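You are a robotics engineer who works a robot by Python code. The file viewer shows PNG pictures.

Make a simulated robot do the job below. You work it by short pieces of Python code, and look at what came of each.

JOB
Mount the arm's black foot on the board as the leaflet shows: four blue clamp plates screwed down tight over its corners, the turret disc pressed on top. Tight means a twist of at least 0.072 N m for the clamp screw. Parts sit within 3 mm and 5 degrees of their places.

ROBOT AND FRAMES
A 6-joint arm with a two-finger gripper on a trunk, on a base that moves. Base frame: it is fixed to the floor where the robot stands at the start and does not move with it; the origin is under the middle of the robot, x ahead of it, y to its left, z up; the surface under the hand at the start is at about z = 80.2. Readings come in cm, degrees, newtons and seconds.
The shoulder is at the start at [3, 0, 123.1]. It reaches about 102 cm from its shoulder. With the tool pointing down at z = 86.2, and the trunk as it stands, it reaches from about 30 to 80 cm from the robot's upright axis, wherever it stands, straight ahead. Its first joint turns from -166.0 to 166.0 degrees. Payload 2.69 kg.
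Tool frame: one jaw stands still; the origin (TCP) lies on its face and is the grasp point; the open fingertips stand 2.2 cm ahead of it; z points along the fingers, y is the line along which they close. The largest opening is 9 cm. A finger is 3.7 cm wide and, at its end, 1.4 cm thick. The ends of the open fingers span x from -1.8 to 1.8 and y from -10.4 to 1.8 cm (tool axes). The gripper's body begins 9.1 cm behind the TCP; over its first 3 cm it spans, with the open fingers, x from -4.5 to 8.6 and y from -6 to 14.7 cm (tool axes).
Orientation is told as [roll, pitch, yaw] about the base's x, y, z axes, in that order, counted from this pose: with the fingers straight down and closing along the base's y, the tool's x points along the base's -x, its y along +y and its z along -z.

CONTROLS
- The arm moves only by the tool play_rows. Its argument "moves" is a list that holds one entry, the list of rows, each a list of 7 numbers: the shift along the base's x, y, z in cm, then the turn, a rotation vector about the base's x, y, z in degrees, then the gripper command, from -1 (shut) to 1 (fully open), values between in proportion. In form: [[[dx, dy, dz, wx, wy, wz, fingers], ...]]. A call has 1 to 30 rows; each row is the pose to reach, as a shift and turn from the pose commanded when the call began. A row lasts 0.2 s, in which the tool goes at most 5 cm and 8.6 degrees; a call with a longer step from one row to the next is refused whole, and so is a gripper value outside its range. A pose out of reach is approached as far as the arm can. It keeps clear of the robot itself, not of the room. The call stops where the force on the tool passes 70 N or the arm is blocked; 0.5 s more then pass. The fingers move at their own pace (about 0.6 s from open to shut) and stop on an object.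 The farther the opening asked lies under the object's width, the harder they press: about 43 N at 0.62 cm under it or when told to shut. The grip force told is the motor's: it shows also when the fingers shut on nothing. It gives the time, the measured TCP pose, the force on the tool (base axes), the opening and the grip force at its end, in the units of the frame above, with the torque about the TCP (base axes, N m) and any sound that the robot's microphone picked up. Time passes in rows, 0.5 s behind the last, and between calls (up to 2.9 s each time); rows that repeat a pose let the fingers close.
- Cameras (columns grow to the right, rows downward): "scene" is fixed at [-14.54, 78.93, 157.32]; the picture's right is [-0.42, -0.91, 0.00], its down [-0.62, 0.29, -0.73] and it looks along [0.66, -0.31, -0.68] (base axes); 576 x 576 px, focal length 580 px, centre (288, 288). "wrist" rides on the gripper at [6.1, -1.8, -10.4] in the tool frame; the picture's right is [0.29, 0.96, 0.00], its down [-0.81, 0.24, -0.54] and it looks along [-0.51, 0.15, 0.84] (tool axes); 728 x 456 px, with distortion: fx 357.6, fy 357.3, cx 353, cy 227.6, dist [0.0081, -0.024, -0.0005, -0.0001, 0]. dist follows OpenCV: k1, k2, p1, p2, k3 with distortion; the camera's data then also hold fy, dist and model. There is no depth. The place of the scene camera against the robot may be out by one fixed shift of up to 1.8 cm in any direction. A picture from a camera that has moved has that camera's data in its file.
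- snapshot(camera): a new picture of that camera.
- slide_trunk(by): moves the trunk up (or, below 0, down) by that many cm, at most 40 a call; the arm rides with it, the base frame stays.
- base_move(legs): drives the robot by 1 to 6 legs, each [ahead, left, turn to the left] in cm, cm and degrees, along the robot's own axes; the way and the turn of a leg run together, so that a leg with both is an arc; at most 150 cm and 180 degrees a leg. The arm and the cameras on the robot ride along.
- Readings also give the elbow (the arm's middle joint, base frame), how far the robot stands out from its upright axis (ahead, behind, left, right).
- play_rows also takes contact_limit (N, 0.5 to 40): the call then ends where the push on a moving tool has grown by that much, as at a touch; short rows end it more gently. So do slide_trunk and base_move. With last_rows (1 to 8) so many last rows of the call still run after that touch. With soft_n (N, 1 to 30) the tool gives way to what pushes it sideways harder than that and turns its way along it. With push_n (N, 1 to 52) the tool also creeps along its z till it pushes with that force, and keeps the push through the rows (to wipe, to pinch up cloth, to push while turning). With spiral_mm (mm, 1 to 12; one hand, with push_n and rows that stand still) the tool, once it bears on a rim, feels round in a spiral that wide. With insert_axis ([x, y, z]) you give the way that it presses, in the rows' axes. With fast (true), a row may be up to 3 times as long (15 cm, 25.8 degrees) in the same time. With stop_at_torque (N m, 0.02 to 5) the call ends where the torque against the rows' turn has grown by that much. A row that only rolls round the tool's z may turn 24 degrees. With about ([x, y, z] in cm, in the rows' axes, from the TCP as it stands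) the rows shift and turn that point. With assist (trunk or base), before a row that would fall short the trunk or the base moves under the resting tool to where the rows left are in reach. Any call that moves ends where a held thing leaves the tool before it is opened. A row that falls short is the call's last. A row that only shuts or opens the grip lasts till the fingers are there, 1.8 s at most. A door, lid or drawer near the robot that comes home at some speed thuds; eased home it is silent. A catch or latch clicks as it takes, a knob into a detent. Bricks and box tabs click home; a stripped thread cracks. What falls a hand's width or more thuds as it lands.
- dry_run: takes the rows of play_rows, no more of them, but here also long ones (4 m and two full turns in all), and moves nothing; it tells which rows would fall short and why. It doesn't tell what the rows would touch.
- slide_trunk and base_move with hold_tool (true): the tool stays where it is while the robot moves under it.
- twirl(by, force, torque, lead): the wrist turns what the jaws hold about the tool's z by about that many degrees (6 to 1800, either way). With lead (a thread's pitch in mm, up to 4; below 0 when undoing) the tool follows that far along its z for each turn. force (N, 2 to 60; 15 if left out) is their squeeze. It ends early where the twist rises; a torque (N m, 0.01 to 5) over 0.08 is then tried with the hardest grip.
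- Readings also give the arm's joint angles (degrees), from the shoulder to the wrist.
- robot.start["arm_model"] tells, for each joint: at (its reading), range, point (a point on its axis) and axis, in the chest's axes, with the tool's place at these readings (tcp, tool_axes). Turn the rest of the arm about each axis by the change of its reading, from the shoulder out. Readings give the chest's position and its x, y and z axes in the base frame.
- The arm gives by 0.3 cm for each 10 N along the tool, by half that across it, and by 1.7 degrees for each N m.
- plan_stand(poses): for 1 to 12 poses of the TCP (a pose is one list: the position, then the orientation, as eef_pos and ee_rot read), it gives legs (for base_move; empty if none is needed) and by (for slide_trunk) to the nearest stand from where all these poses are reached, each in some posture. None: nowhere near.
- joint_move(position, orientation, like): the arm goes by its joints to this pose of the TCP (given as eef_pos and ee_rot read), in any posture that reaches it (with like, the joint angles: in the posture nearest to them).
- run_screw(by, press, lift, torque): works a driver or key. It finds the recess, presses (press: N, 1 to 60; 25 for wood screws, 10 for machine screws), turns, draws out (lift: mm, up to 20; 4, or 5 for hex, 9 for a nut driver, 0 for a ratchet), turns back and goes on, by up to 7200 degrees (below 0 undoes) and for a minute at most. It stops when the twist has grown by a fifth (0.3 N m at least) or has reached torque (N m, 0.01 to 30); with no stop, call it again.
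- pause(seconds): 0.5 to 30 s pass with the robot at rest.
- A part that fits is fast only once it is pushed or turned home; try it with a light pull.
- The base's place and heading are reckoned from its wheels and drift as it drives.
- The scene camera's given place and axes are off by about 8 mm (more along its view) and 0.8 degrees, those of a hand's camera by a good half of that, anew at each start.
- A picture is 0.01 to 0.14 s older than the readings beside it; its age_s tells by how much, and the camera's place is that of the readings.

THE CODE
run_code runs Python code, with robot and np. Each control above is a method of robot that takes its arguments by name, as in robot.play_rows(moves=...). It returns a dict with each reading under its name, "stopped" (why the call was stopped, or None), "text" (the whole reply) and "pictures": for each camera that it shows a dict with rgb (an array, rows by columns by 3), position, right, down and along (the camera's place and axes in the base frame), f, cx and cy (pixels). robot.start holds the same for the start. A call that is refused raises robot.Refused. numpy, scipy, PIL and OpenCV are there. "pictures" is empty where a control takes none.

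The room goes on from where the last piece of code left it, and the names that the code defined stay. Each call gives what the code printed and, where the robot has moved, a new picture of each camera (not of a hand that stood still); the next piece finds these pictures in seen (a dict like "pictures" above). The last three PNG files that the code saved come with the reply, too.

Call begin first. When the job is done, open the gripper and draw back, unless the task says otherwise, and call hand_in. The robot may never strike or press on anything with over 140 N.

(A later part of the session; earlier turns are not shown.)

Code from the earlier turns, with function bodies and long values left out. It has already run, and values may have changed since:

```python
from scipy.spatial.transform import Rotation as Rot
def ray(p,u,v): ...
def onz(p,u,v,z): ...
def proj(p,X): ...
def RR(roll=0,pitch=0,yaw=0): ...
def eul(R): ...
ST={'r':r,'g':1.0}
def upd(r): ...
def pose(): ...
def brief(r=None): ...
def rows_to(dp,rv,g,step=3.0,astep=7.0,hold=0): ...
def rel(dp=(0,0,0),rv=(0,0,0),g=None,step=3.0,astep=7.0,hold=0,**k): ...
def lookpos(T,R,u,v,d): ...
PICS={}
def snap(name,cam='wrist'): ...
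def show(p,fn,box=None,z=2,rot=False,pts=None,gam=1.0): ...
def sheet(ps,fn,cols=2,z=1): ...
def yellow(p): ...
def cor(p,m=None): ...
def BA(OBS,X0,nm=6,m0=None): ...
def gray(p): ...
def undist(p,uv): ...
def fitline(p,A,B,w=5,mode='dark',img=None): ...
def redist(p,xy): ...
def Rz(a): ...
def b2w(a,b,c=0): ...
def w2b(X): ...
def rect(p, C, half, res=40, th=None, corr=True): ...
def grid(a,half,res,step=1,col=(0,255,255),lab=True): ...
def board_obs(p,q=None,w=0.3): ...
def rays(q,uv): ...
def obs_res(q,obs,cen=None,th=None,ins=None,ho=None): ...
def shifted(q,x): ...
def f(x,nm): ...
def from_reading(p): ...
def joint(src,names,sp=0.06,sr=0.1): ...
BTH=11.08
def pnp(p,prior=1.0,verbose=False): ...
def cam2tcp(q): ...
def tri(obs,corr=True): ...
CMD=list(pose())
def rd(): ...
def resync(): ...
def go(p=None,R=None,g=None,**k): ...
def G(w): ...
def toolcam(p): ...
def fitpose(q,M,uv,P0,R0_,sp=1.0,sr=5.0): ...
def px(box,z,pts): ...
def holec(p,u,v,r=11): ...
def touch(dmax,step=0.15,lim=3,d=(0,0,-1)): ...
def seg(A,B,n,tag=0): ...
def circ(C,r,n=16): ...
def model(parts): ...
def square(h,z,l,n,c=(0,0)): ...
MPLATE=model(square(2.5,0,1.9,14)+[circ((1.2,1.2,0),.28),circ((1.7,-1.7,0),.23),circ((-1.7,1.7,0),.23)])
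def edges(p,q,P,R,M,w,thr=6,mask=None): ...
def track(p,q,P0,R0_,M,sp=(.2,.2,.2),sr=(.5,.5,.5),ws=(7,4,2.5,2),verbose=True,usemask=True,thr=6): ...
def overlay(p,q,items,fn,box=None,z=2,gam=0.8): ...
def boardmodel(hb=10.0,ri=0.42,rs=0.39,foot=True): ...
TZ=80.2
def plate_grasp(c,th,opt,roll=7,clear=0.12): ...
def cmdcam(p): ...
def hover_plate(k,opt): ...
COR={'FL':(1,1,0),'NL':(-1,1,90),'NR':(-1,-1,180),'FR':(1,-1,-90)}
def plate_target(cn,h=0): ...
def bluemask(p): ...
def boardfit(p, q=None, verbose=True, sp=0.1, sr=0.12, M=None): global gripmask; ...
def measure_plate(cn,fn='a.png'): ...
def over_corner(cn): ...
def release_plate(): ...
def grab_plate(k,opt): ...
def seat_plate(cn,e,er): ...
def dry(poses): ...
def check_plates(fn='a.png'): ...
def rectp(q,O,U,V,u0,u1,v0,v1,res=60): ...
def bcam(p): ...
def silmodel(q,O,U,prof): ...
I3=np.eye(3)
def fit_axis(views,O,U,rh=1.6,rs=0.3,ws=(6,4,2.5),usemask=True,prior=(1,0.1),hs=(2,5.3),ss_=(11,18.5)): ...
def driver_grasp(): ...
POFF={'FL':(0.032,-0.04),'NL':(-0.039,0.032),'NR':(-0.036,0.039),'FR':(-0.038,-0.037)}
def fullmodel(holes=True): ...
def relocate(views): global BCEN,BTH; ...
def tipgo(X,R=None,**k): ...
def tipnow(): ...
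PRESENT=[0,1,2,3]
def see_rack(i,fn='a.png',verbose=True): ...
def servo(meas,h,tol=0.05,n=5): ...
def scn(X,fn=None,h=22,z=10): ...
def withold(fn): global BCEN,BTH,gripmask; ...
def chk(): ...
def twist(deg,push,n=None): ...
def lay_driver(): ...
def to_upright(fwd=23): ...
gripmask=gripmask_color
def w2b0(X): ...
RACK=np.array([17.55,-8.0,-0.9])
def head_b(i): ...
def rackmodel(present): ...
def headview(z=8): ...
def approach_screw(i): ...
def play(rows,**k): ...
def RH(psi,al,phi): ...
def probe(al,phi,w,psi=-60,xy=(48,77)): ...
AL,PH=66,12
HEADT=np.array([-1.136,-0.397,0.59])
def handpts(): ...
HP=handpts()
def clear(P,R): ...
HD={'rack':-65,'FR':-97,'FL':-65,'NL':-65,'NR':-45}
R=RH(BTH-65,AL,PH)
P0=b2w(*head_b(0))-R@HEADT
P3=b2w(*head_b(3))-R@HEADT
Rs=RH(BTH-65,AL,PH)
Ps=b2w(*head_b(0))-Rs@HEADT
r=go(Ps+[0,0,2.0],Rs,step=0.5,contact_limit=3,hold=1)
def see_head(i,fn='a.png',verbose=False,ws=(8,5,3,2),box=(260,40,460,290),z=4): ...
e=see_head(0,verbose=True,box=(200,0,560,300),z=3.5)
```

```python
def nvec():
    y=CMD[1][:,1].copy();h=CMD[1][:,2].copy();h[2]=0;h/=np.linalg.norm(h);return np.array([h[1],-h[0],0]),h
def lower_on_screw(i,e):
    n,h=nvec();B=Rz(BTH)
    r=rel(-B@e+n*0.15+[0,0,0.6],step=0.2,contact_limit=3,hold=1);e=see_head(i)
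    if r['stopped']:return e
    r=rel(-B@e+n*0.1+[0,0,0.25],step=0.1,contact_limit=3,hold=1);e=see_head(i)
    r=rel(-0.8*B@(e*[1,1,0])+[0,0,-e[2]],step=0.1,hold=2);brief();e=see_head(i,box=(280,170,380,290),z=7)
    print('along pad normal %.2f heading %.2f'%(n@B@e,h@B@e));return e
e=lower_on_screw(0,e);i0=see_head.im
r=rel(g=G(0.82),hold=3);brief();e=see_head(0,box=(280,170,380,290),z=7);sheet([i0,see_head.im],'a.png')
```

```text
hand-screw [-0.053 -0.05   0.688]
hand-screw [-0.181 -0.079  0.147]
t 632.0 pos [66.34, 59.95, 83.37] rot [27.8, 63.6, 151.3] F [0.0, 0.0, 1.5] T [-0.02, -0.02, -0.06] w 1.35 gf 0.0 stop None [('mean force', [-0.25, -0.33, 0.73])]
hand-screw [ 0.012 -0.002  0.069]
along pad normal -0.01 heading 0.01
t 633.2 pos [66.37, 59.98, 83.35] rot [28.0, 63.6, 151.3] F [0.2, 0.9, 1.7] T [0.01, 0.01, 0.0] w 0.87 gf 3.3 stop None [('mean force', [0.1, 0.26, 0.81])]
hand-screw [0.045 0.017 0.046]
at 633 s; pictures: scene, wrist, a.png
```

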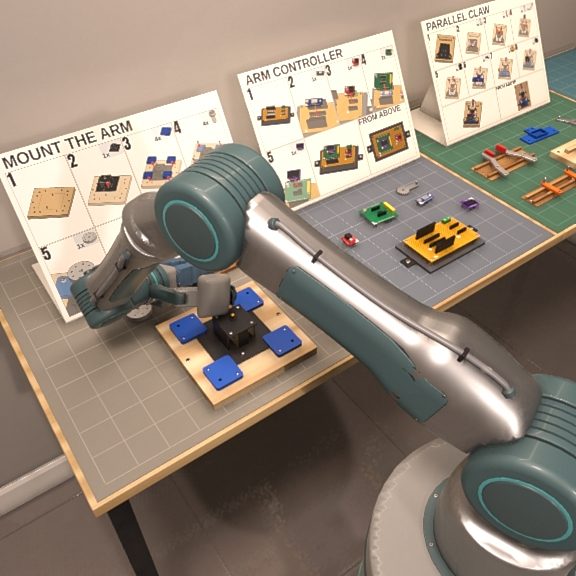

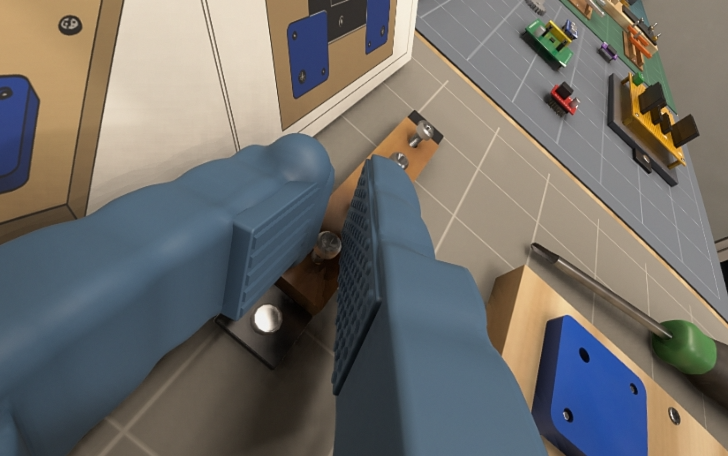

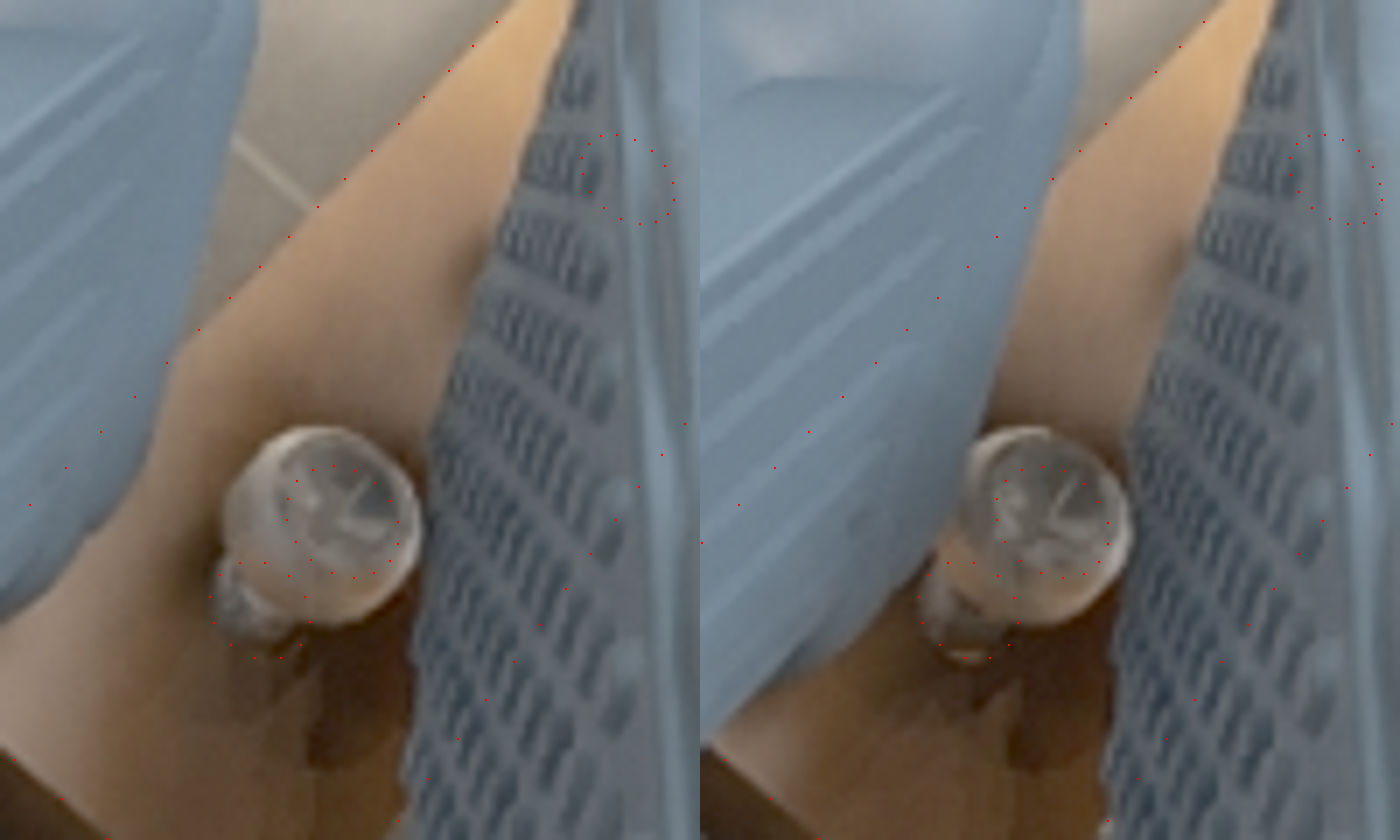

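```python
n,h=nvec();BX=(280,170,380,290)
r=rel(-0.12*h,hold=2);brief();e=see_head(0,box=BX,z=6);ims=[see_head.im]
r=rel(g=G(0.52),hold=3);brief();e=see_head(0,box=BX,z=6);ims.append(see_head.im)
r=rel([0,0,0.35],step=0.05,hold=3);brief();e=see_head(0,box=BX,z=6);ims.append(see_head.im)
r=upd(robot.pause(seconds=2));brief();e=see_head(0,box=BX,z=6);ims.append(see_head.im)
sheet(ims,'a.png')
```

```text
t 633.9 pos [66.27, 59.97, 83.33] rot [28.0, 63.6, 151.4] F [0.1, -0.4, 1.1] T [0.03, -0.01, -0.05] w 0.87 gf 3.3 stop None [('mean force', [0.25, -0.23, 1.41])]
hand-screw [-0.032  0.073  0.036]
t 635.1 pos [66.24, 59.96, 83.34] rot [27.1, 63.5, 150.6] F [-0.4, 0.9, -0.4] T [0.01, 0.02, -0.02] w 0.74 gf 29.4 stop None [('mean force', [0.44, 0.15, 0.4])]
hand-screw [-0.057  0.075  0.026]
t 637.2 pos [66.05, 60.11, 83.81] rot [26.9, 63.6, 150.7] F [0.7, 0.1, 0.7] T [-0.01, -0.06, -0.02] w 0.77 gf 29.1 stop None [('mean force', [0.57, -0.25, 0.02])]
hand-screw [-0.086  0.111  0.363]
t 639.2 pos [66.05, 60.13, 83.81] rot [26.9, 63.6, 150.6] F [1.3, -0.1, -0.2] T [0.02, -0.04, -0.01] w 0.74 gf 29.1 stop None [('mean force', [1.71, 0.22, 0.03])]
hand-screw [-0.088  0.129  0.378]
at 639 s; pictures: scene, wrist, a.png
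```

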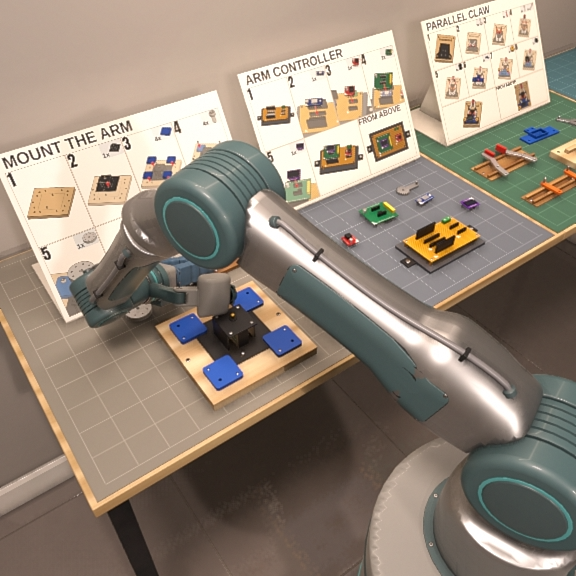

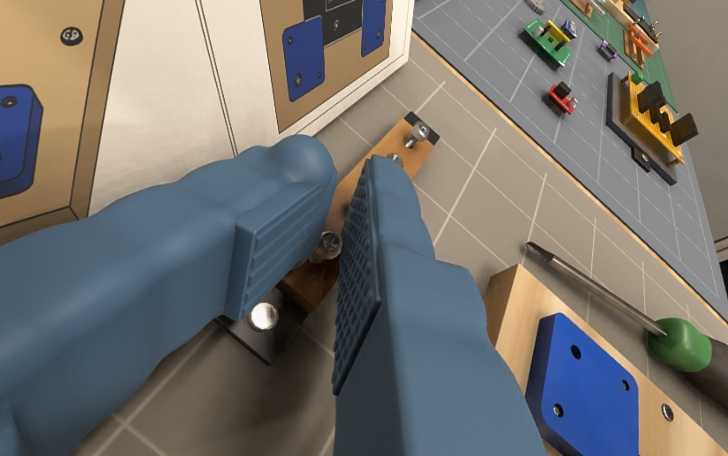

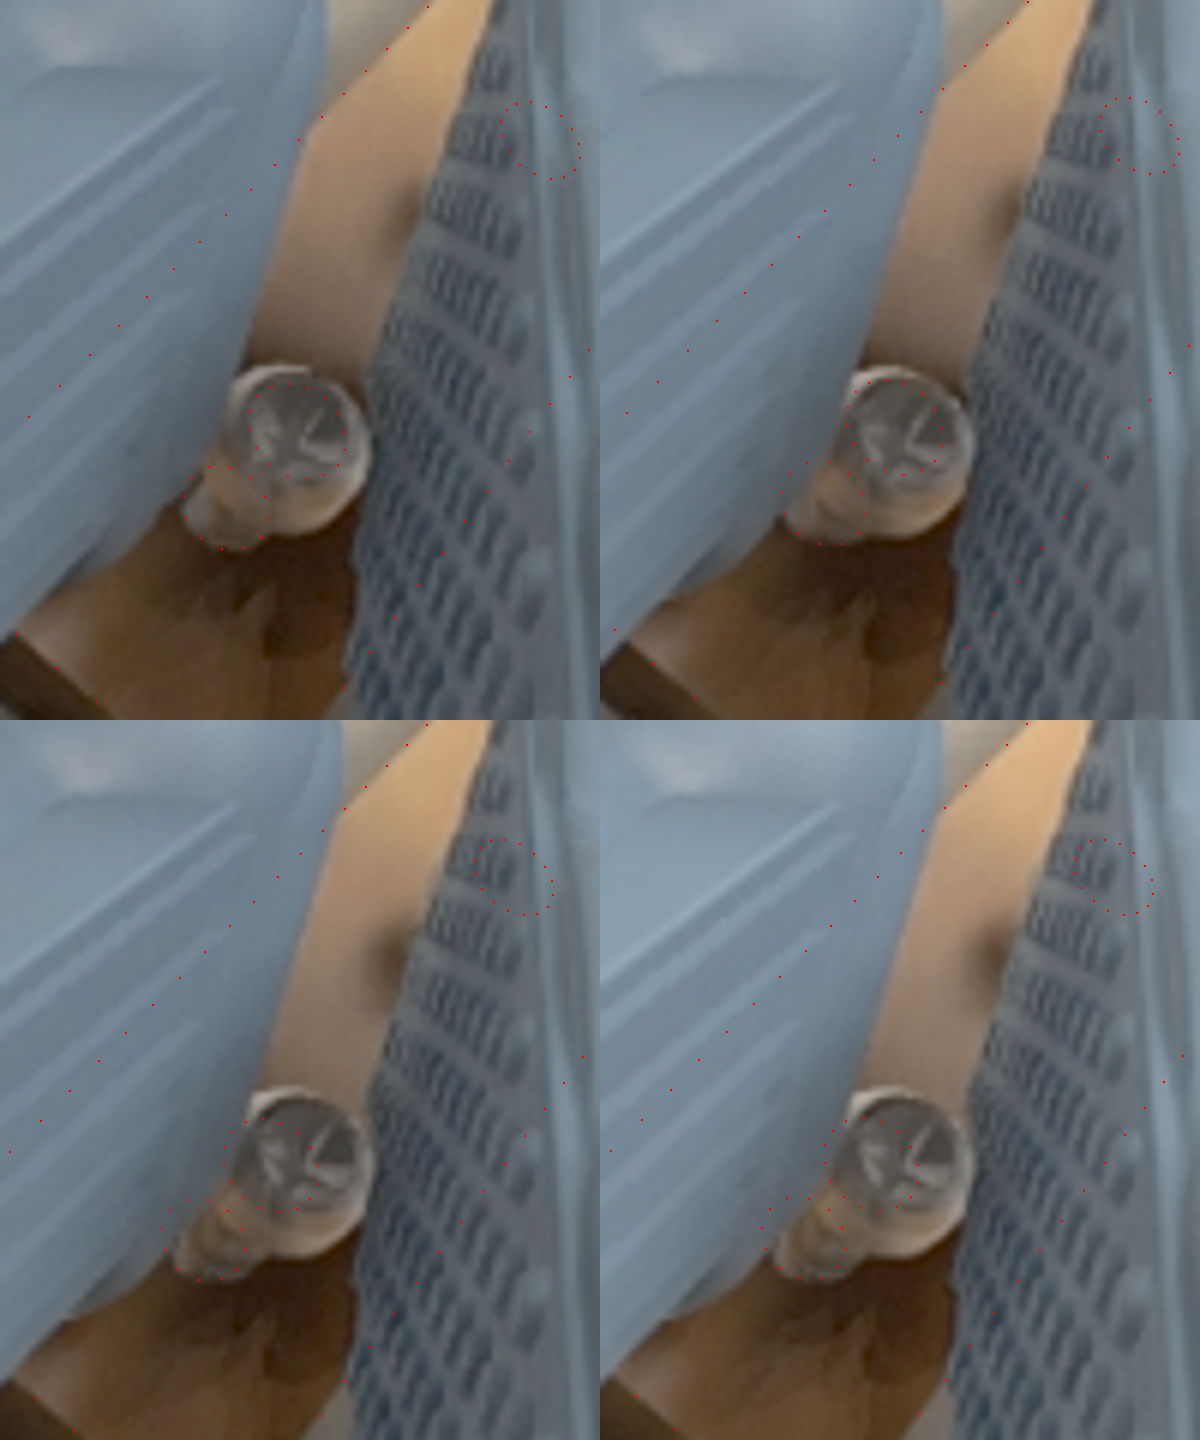

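```python
ims=[];BX=(290,215,360,295)
for dz in(0.25,0.3,1.5):
    r=rel([0,0,dz],step=0.06 if dz<1 else 0.3,hold=2);brief();e=see_head(0,box=BX,z=8);ims.append(see_head.im)
    if r['stopped']:break
PRESENT=[1,2,3]
r=rel([0,0,8],step=1.5,hold=1);brief();p=snap('H0');T=toolcam(p)
u=Rs.T@np.array([0,0,1.])
HT=HEADT+0.12*Rs.T@h
def screwmodel(HT,u,L=1.65):
    a=np.cross(u,[0,1,0]);a/=np.linalg.norm(a);Rm=np.stack([a,np.cross(u,a),u],1)
    return HT,Rm,model([circ((0,0,0),.29,16),circ((0,0,-.45),.425,16),circ((0,0,-L),.25,12)])
ims.append(overlay(p,T,[screwmodel(HT,u)],None,BX,8,gam=0.6));sheet(ims,'a.png')
```

```text
t 640.7 pos [66.2, 60.02, 84.09] rot [27.0, 63.5, 150.4] F [0.0, 0.8, 0.4] T [-0.01, -0.03, 0.0] w 0.74 gf 29.1 stop None [('mean force', [0.21, -0.43, 0.1])]
hand-screw [-0.026  0.059  0.637]
t 642.2 pos [66.2, 60.1, 84.37] rot [27.0, 63.5, 150.4] F [0.1, -0.6, -0.1] T [0.0, 0.01, 0.01] w 0.74 gf 29.3 stop None [('mean force', [-0.08, -0.06, -0.19])]
hand-screw [-0.051  0.107  0.872]
t 643.8 pos [66.1, 60.1, 85.88] rot [27.0, 63.5, 150.4] F [-0.7, -0.6, 0.5] T [0.0, -0.03, -0.01] w 0.74 gf 29.0 stop None [('mean force', [0.48, 0.02, 0.23])]
hand-screw [-0.082  0.116  2.389]
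t 645.4 pos [66.24, 60.18, 93.76] rot [27.0, 63.3, 150.5] F [-0.1, 0.2, 0.1] T [-0.04, 0.01, -0.03] w 0.74 gf 29.0 stop None []
at 645 s; pictures: scene, wrist, a.png
```

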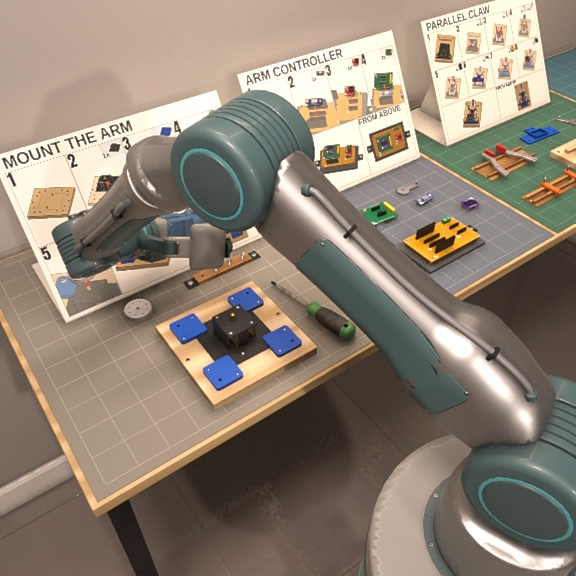

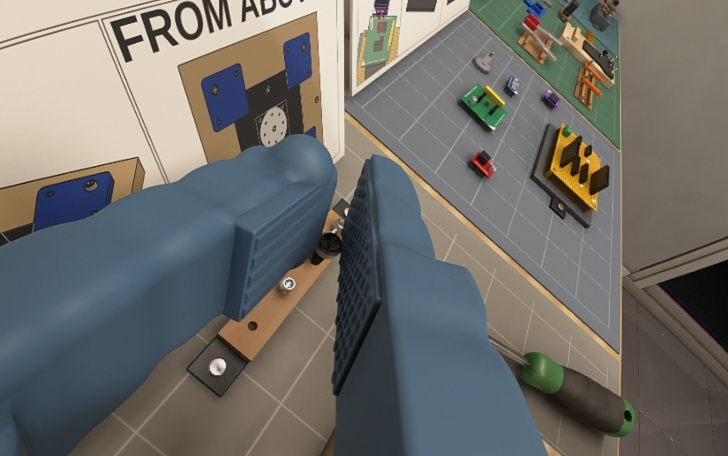

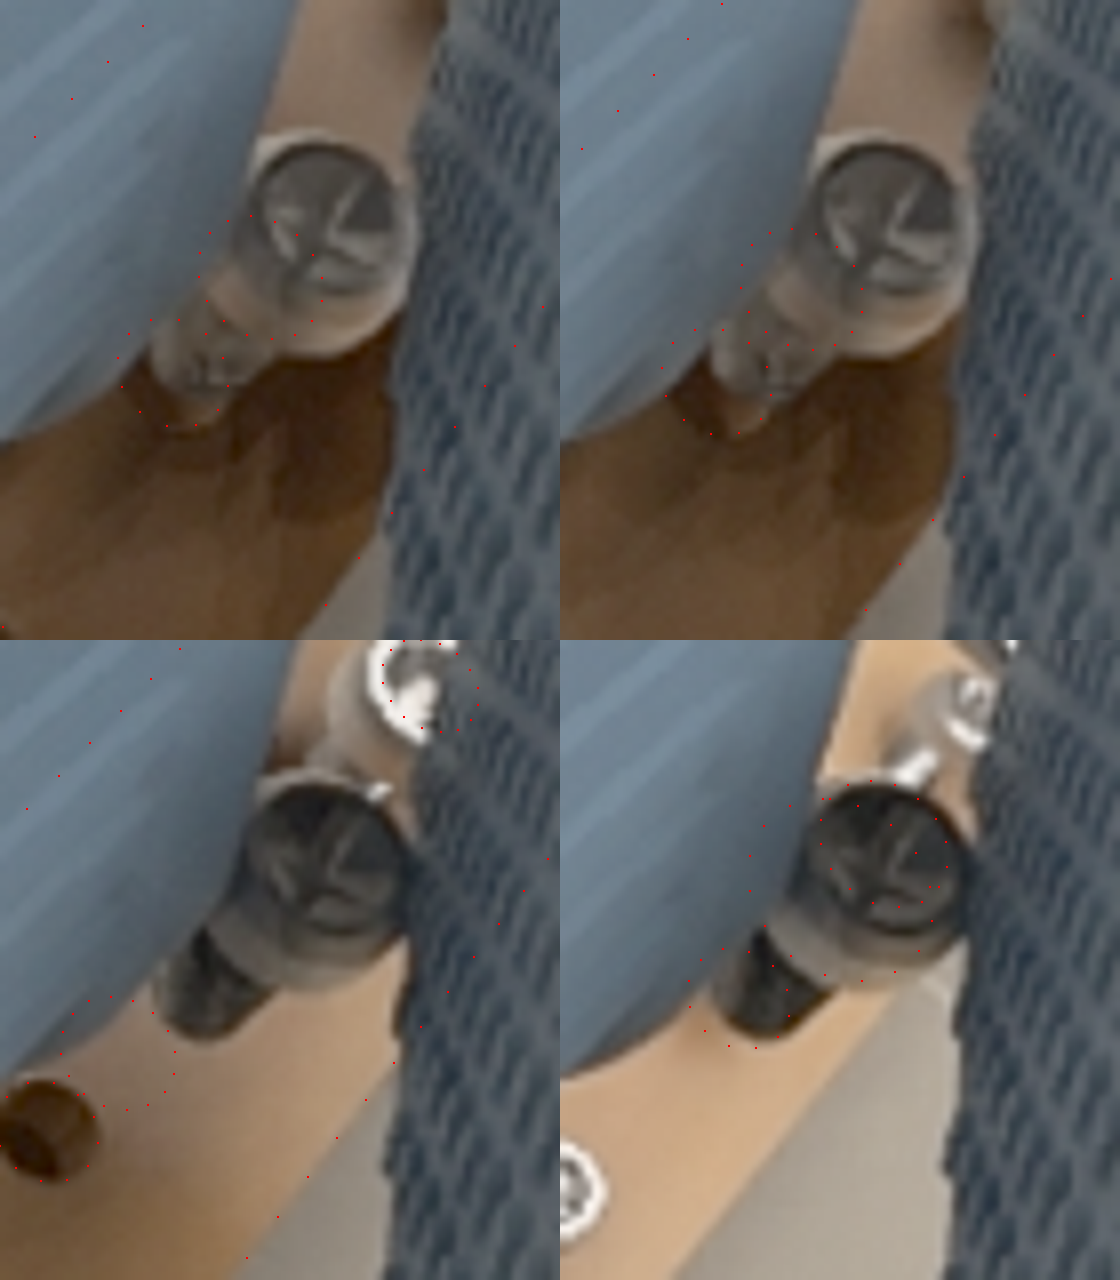

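```python
def screw_in_hand(uv_head,uv_tip,L=1.58,dh=-0.03):
    T=toolcam(PICS['H0']);u=Rs.T@np.array([0,0,1.])
    o,d=ray(T,*uv_head);HT=o+d*((HEADT+dh*u-o)@u)/(d@u)
    o,d=ray(T,*uv_tip);b=(HT-o)@d;t=b+np.sqrt(L*L-((HT-o)@(HT-o)-b*b));TP=o+t*d
    ax=(HT-TP)/L;print('head',HT,'tip',TP,'tilt (n,h) deg',np.degrees(np.arcsin([ax@Rs.T@nvec()[0],ax@Rs.T@nvec()[1]])))
    return HT,TP,ax
HT,TP,AXS=screw_in_hand((330.1,242.6),(315.1,258.5))
def hole_b(cn):
    a,b,t=COR[cn];return np.array([7*a+POFF[cn][0],7*b+POFF[cn][1],0.81])
def Rplace(cn):
    R=RH(BTH+HD[cn],AL,PH);w=R@AXS;rv=np.cross(w,[0,0,1.]);return Rot.from_rotvec(rv).as_matrix()@R
def see_hole(cn,fn='a.png',box=(270,190,380,320),z=7,verbose=False):
    global gripmask
    p=snap('hh');q=cmdcam(p);a,b,t=COR[cn];C=b2w(5.8*a+POFF[cn][0],5.8*b+POFF[cn][1],0.81)
    gm=gripmask;m=gm(p);yy,xx=np.mgrid[:456,:728]
    T=toolcam(p)
    for X_,r_ in((HT,19),(TP,11),((HT+TP)/2,12)):
        c=proj(T,X_)[0];m|=np.hypot(xx-c[0],yy-c[1])<r_
    gripmask=lambda p:m
    try:Pp,Rp=track(p,q,C,Rz(BTH+t),MPLATE,sp=(.2,.2,.1),sr=(.15,.15,.4),ws=(9,5,3,2),verbose=verbose)
    finally:gripmask=gm
    Pt,Rt=cam2tcp(q);e=Rz(BTH).T@(Pt+Rt@TP-Pp-Rp@np.array([1.2,1.2,0]))
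    see_hole.im=overlay(p,q,[(Pp,Rp,MPLATE),(Pt+Rt@TP,I3,model([circ((0,0,0),0.22,12)]))],fn,box,z,gam=0.6)
    print('tip-hole',e,'n',len(track.last[0]));return e
def over_hole(cn):
    R=Rplace(cn);P=b2w(*hole_b(cn))-R@TP;print(clear(P-[0,0,0.5],R))
    p0=CMD[0].copy();p0[2]=94;go(p0,step=1.5)
    go([P[0],P[1],94],R,step=1.5,astep=3)
    r=go(P+[0,0,1.0],R,step=0.5,contact_limit=3,hold=1);brief();print(r['joint angles'])
    return see_hole(cn,box=(180,100,460,400),z=3.5,verbose=True)
e=over_hole('FR')
```

```text
head [-1.154 -0.366  0.642] tip [-2.52  -0.623  1.392] tilt (n,h) deg [-2.138 -4.911]
leaflet 7.9 tower 3.0 board+plates 1.5 disc 6.0 driver 11.7 mat 3.6
t 652.4 pos [56.71, 54.44, 86.52] rot [19.1, 60.0, 111.8] F [0.2, -0.2, -1.1] T [-0.02, -0.02, 0.03] w 0.73 gf 29.5 stop None []
[-18.7, 56.8, 0.0, 82.9, -50.5, 85.2, -45.0]
track n 41 med 0.16 d [-0.061  0.004  0.007 -0.001  0.013 -0.059] sig [0.009 0.01  0.04  0.15  0.149 0.173]
tip-hole [ 0.071 -0.084  0.918] n 41
at 652 s; pictures: scene, wrist, a.png
```

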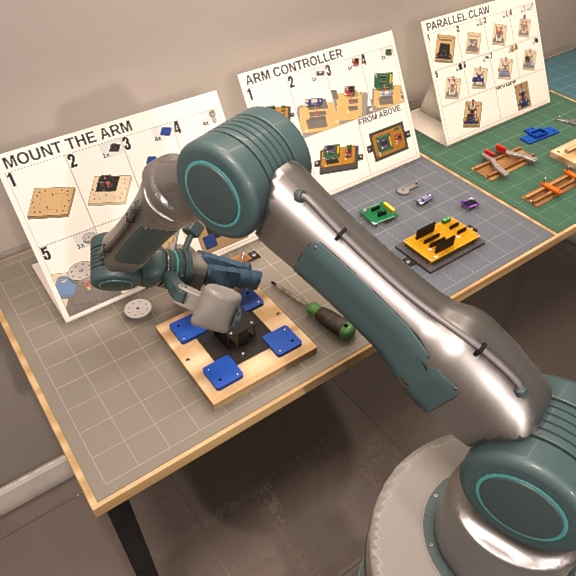

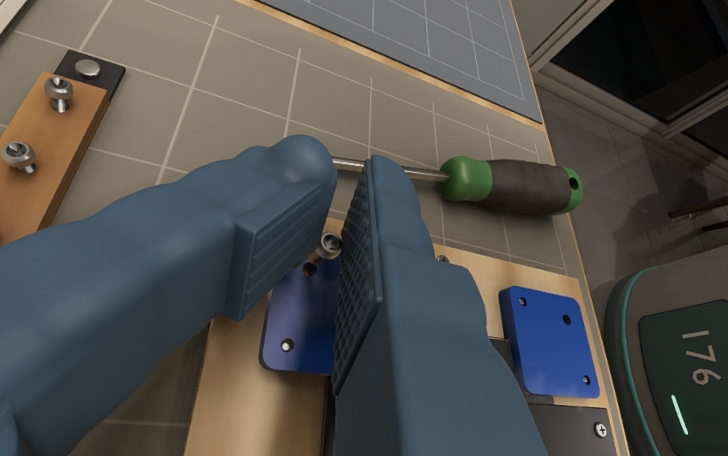

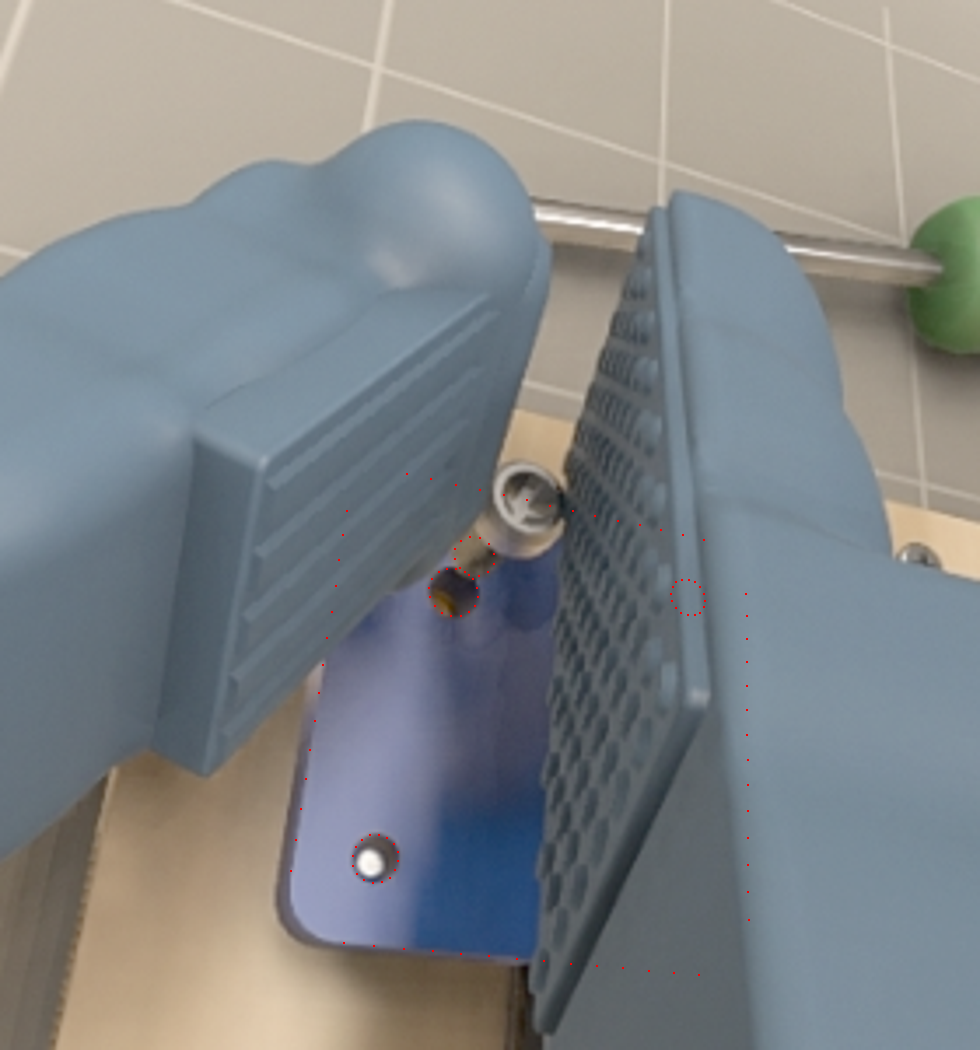

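```python
Rpick=Rs.copy()
def screw_in_hand(uv_head,uv_tip,L=1.42,dh=-0.03,name='H0'):
    T=toolcam(PICS[name]);u=Rpick.T@np.array([0,0,1.])
    o,d=ray(T,*uv_head);HT=o+d*((HEADT+dh*u-o)@u)/(d@u)
    o,d=ray(T,*uv_tip);b=(HT-o)@d;t=b+np.sqrt(L*L-((HT-o)@(HT-o)-b*b));TP=o+t*d
    ax=(HT-TP)/L;print('head',HT,'tip',TP,'axis in pick frame',np.degrees(Rz(BTH-65).T@Rpick@ax)[:2])
    return HT,TP,ax
HT,TP,AXS=screw_in_hand((330.1,242.6),(315.1,258.5))
R=Rplace('FR');P=b2w(*hole_b('FR'))-R@TP
go(P+[0,0,0.9],R,step=0.3,astep=2,hold=1)
e=servo(lambda:see_hole('FR'),0.3,tol=0.04,n=6)
```

```text
head [-1.154 -0.366  0.642] tip [-2.409 -0.635  1.248] axis in pick frame [-1.732  1.039]
tip-hole [-0.017 -0.062  0.922] n 41
tip-hole [ 0.023 -0.082  0.171] n 28
tip-hole [-0.005 -0.007  0.359] n 33
at 654 s; pictures: scene, wrist, a.png
```

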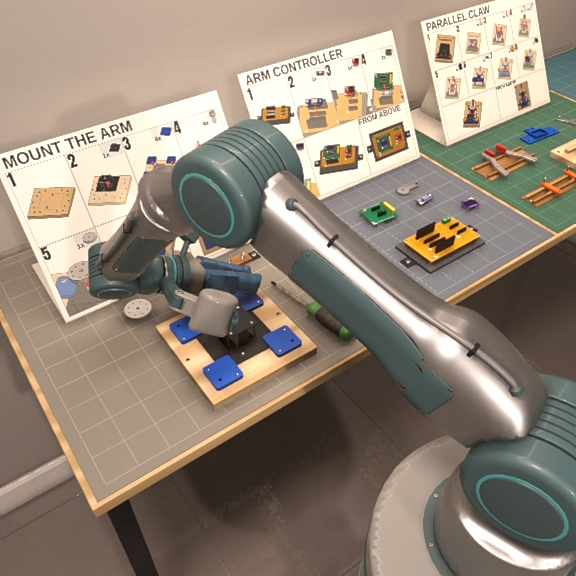

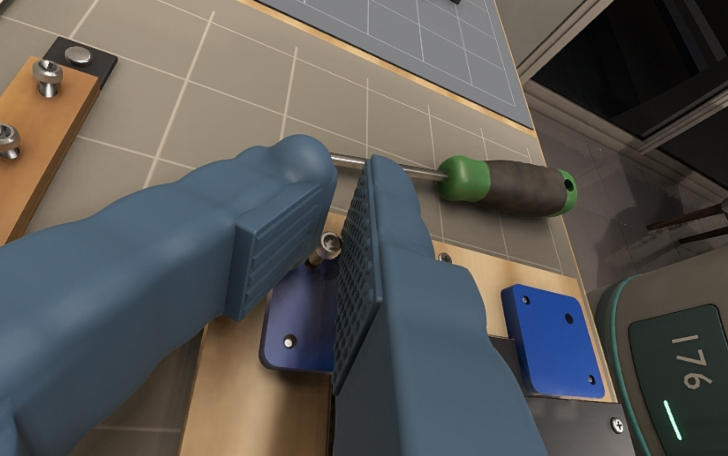

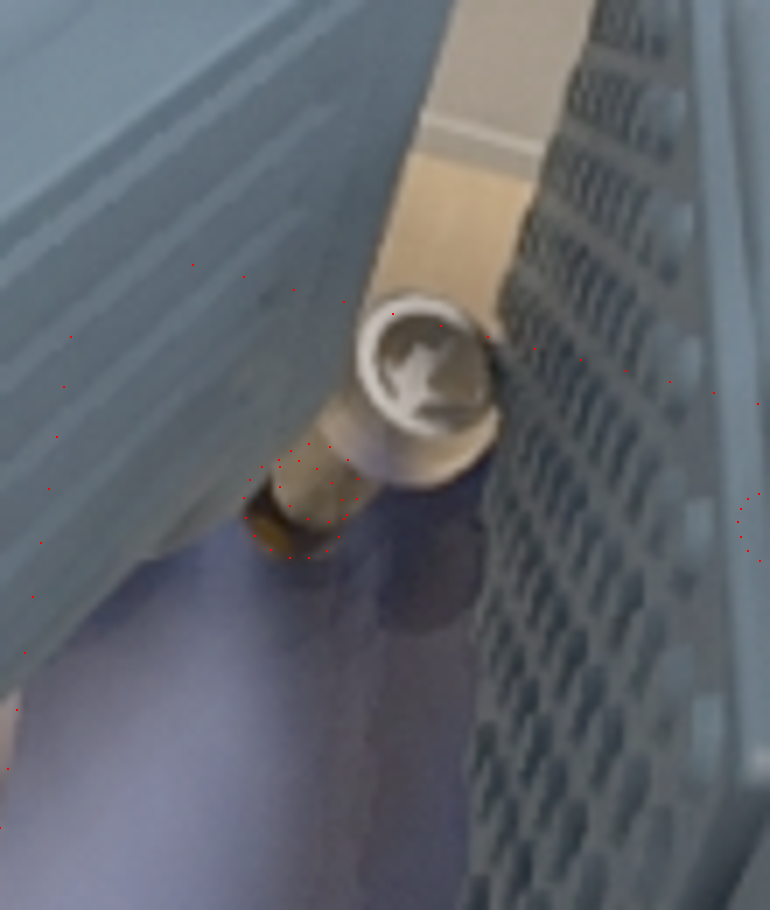

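```python
print(see_hole('FR'))
```

```text
tip-hole [-0.005 -0.007  0.364] n 33
[-0.005 -0.007  0.364]
at 654 s; pictures: a.png
```

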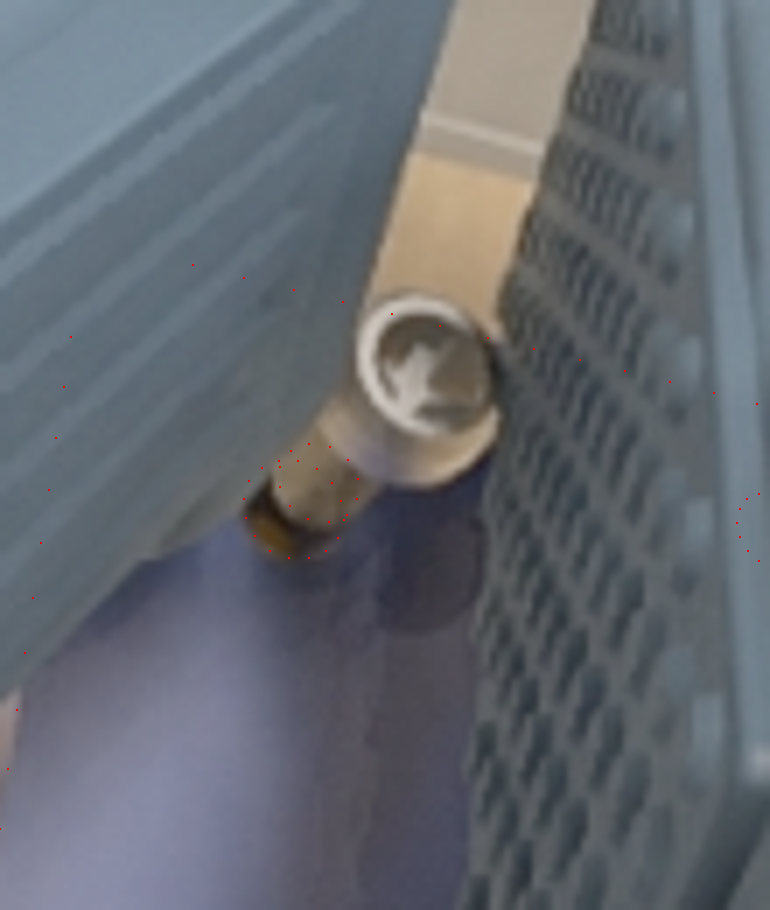

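```python
r=rel([0,0,-0.3],step=0.05,contact_limit=2,hold=2);brief();e=see_hole('FR')
```

```text
t 656.1 pos [56.68, 54.6, 85.56] rot [24.2, 62.2, 116.4] F [0.2, -0.3, 0.5] T [-0.01, 0.0, 0.02] w 0.73 gf 29.3 stop None [('mean force', [0.04, -0.48, -0.14])]
tip-hole [-0.016  0.056  0.099] n 27
at 656 s; pictures: scene, wrist, a.png
```

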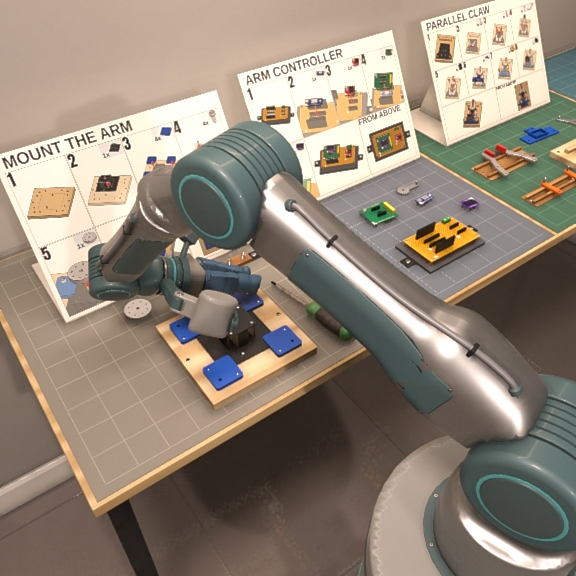

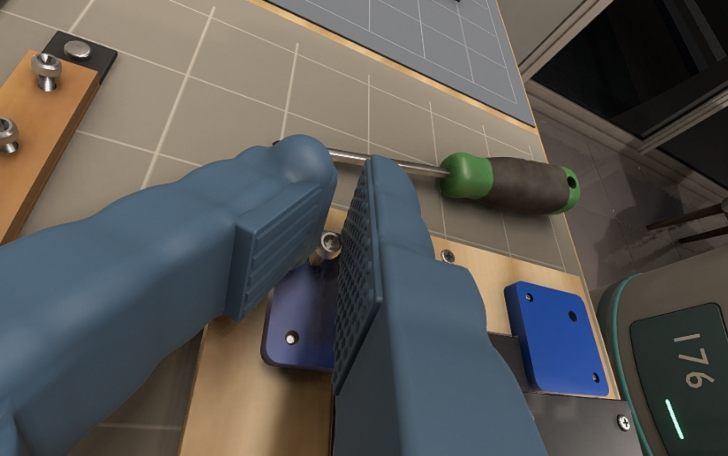

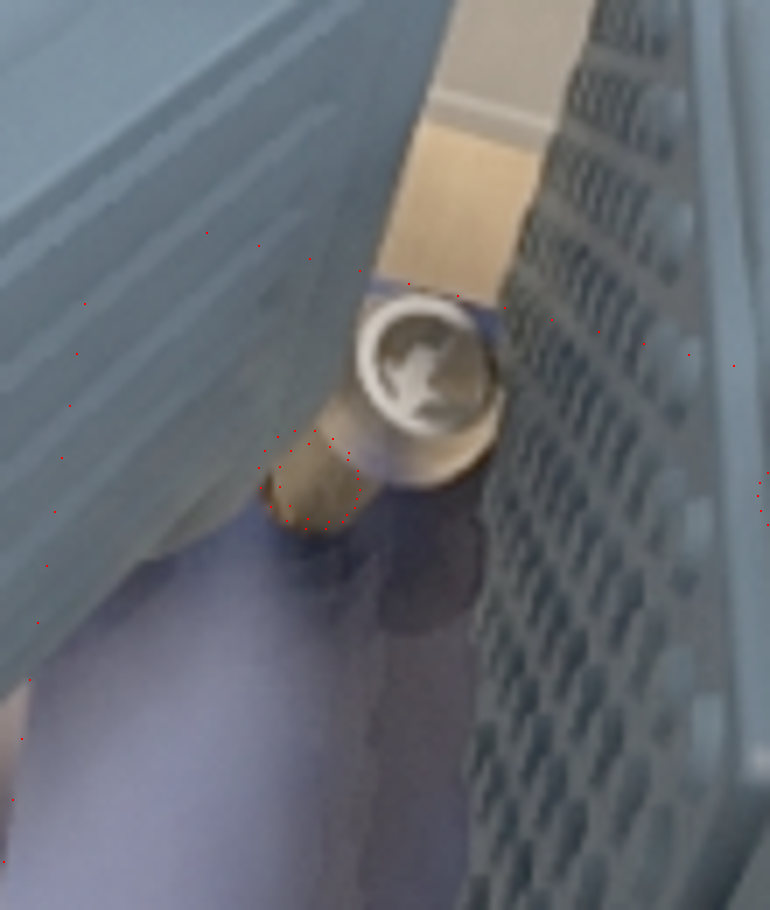

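```python
r=rel(Rz(BTH)@np.array([0.005,-0.025,-0.25]),step=0.05,contact_limit=2,hold=2);brief();e=see_hole('FR')
```

```text
t 657.9 pos [56.58, 54.52, 85.34] rot [24.2, 62.2, 116.4] F [-0.3, 0.2, 0.0] T [-0.02, -0.02, -0.03] w 0.73 gf 28.2 stop None [('mean force', [0.42, 0.25, -0.11])]
tip-hole [-0.041  0.03  -0.199] n 27
at 658 s; pictures: scene, wrist, a.png
```

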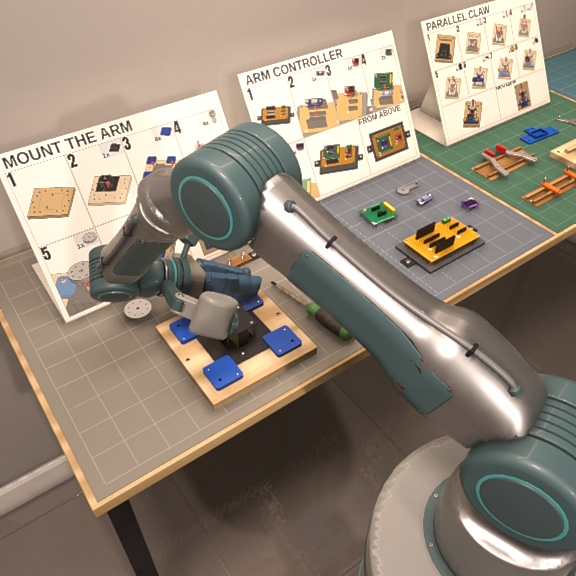

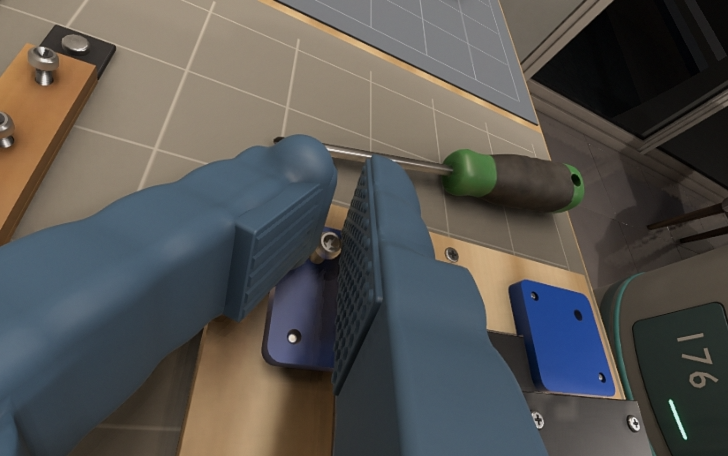

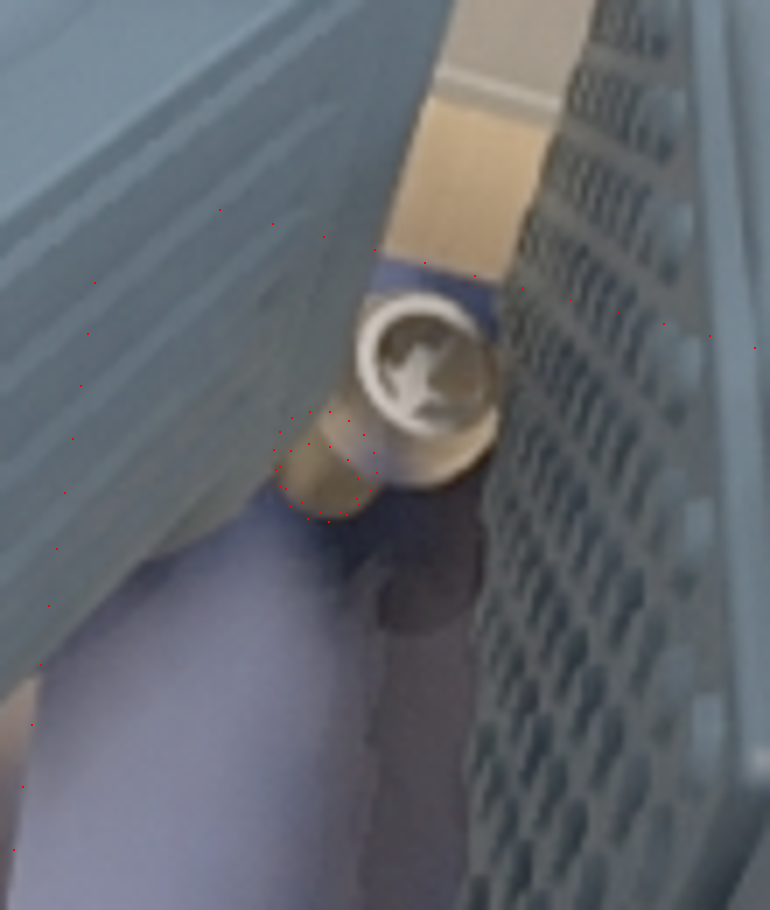

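```python
r=rel([0,0,-0.35],step=0.05,contact_limit=2,hold=2);brief();e=see_hole('FR');print(r['text'])
```

```text
STOP stopped in row 7: the force on the tool changed by as much as was asked; the commanded pose now lies on the row's line, as far along as the tool got
t 659.8 pos [56.55, 54.49, 85.06] rot [24.3, 62.2, 116.3] F [0.1, -0.1, 1.4] T [-0.01, 0.02, -0.01] w 0.73 gf 29.1 stop stopped in row 7: the force on the tool changed by as much as was asked; the commanded pose now lies on the row's line, as far along as the tool got []
tip-hole [-0.01  -0.041 -0.434] n 27
time_s: 659.8
eef_pos: [56.55, 54.49, 85.06]
ee_rot: [24.3, 62.2, 116.3]
wrist_force: [0.1, -0.1, 1.4]
ft_torque: [-0.01, 0.02, -0.01]
grip_width: 0.73
grip_force: 29.1
joint angles: [-19.1, 60.0, 0.0, 80.6, -51.3, 87.6, -45.3]
elbow: [33.3, 62.47, 121.87]
joints allow a turn about the tool's z of: [210.0, -120.0]
trunk travel left (down, up): [-12.0, 42.0]
robot x, y, heading: [-1.83, 43.71, 10.8]
stands out: [69.8, 27.0, 27.0, 27.0]
chest position: [-1.59, 43.72, 105.14]
chest axes: [[0.9827, 0.185, -0.0036], [-0.185, 0.9827, -0.001], [0.0034, 0.0017, 1.0]]
stopped in row 7: the force on the tool changed by as much as was asked; the commanded pose now lies on the row's line, as far along as the tool got
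at 660 s; pictures: scene, wrist, a.png
```

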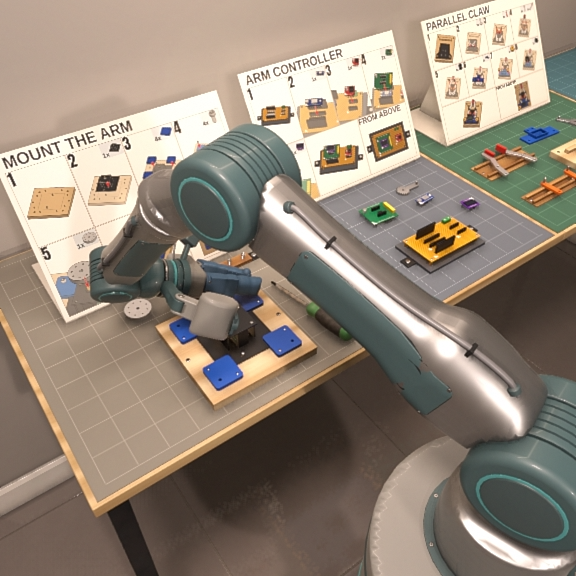

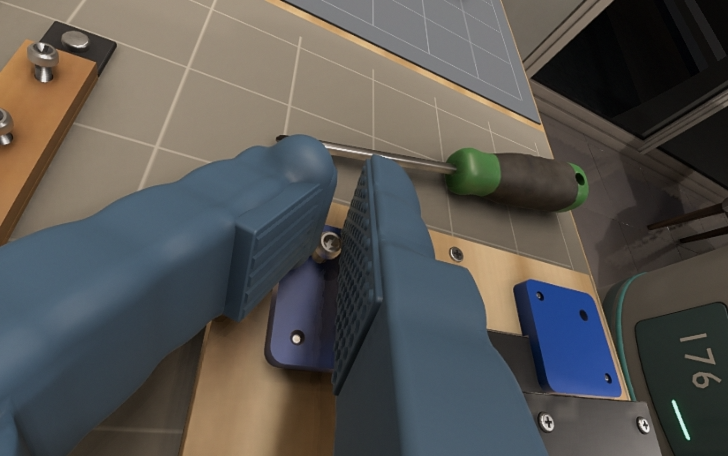

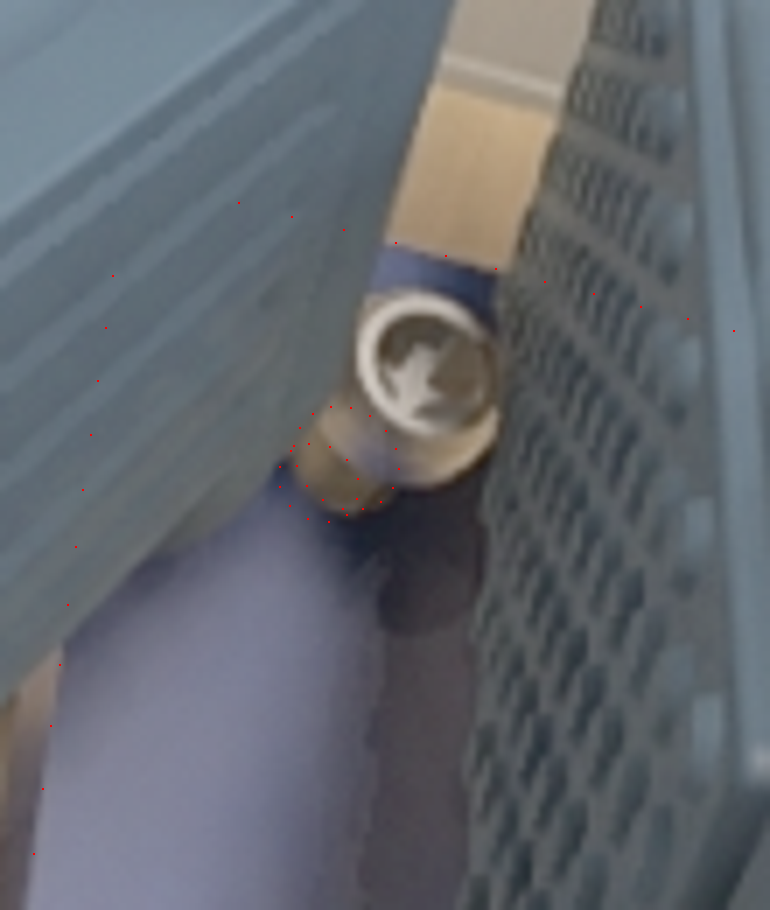

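```python
r=rel([0,0,0],g=G(1.35),hold=3);brief()
p=snap('o0');
from PIL import Image
im=Image.fromarray(p['rgb']).crop((270,190,380,320)).resize((770,910),Image.BICUBIC);im.save('a.png')
```

```text
t 661.0 pos [56.56, 54.48, 85.11] rot [24.2, 62.3, 116.3] F [0.1, -0.3, 4.1] T [-0.01, -0.02, -0.01] w 1.24 gf 0.0 stop None [('mean force', [-0.73, 0.09, 2.98])]
at 661 s; pictures: scene, wrist, a.png
```

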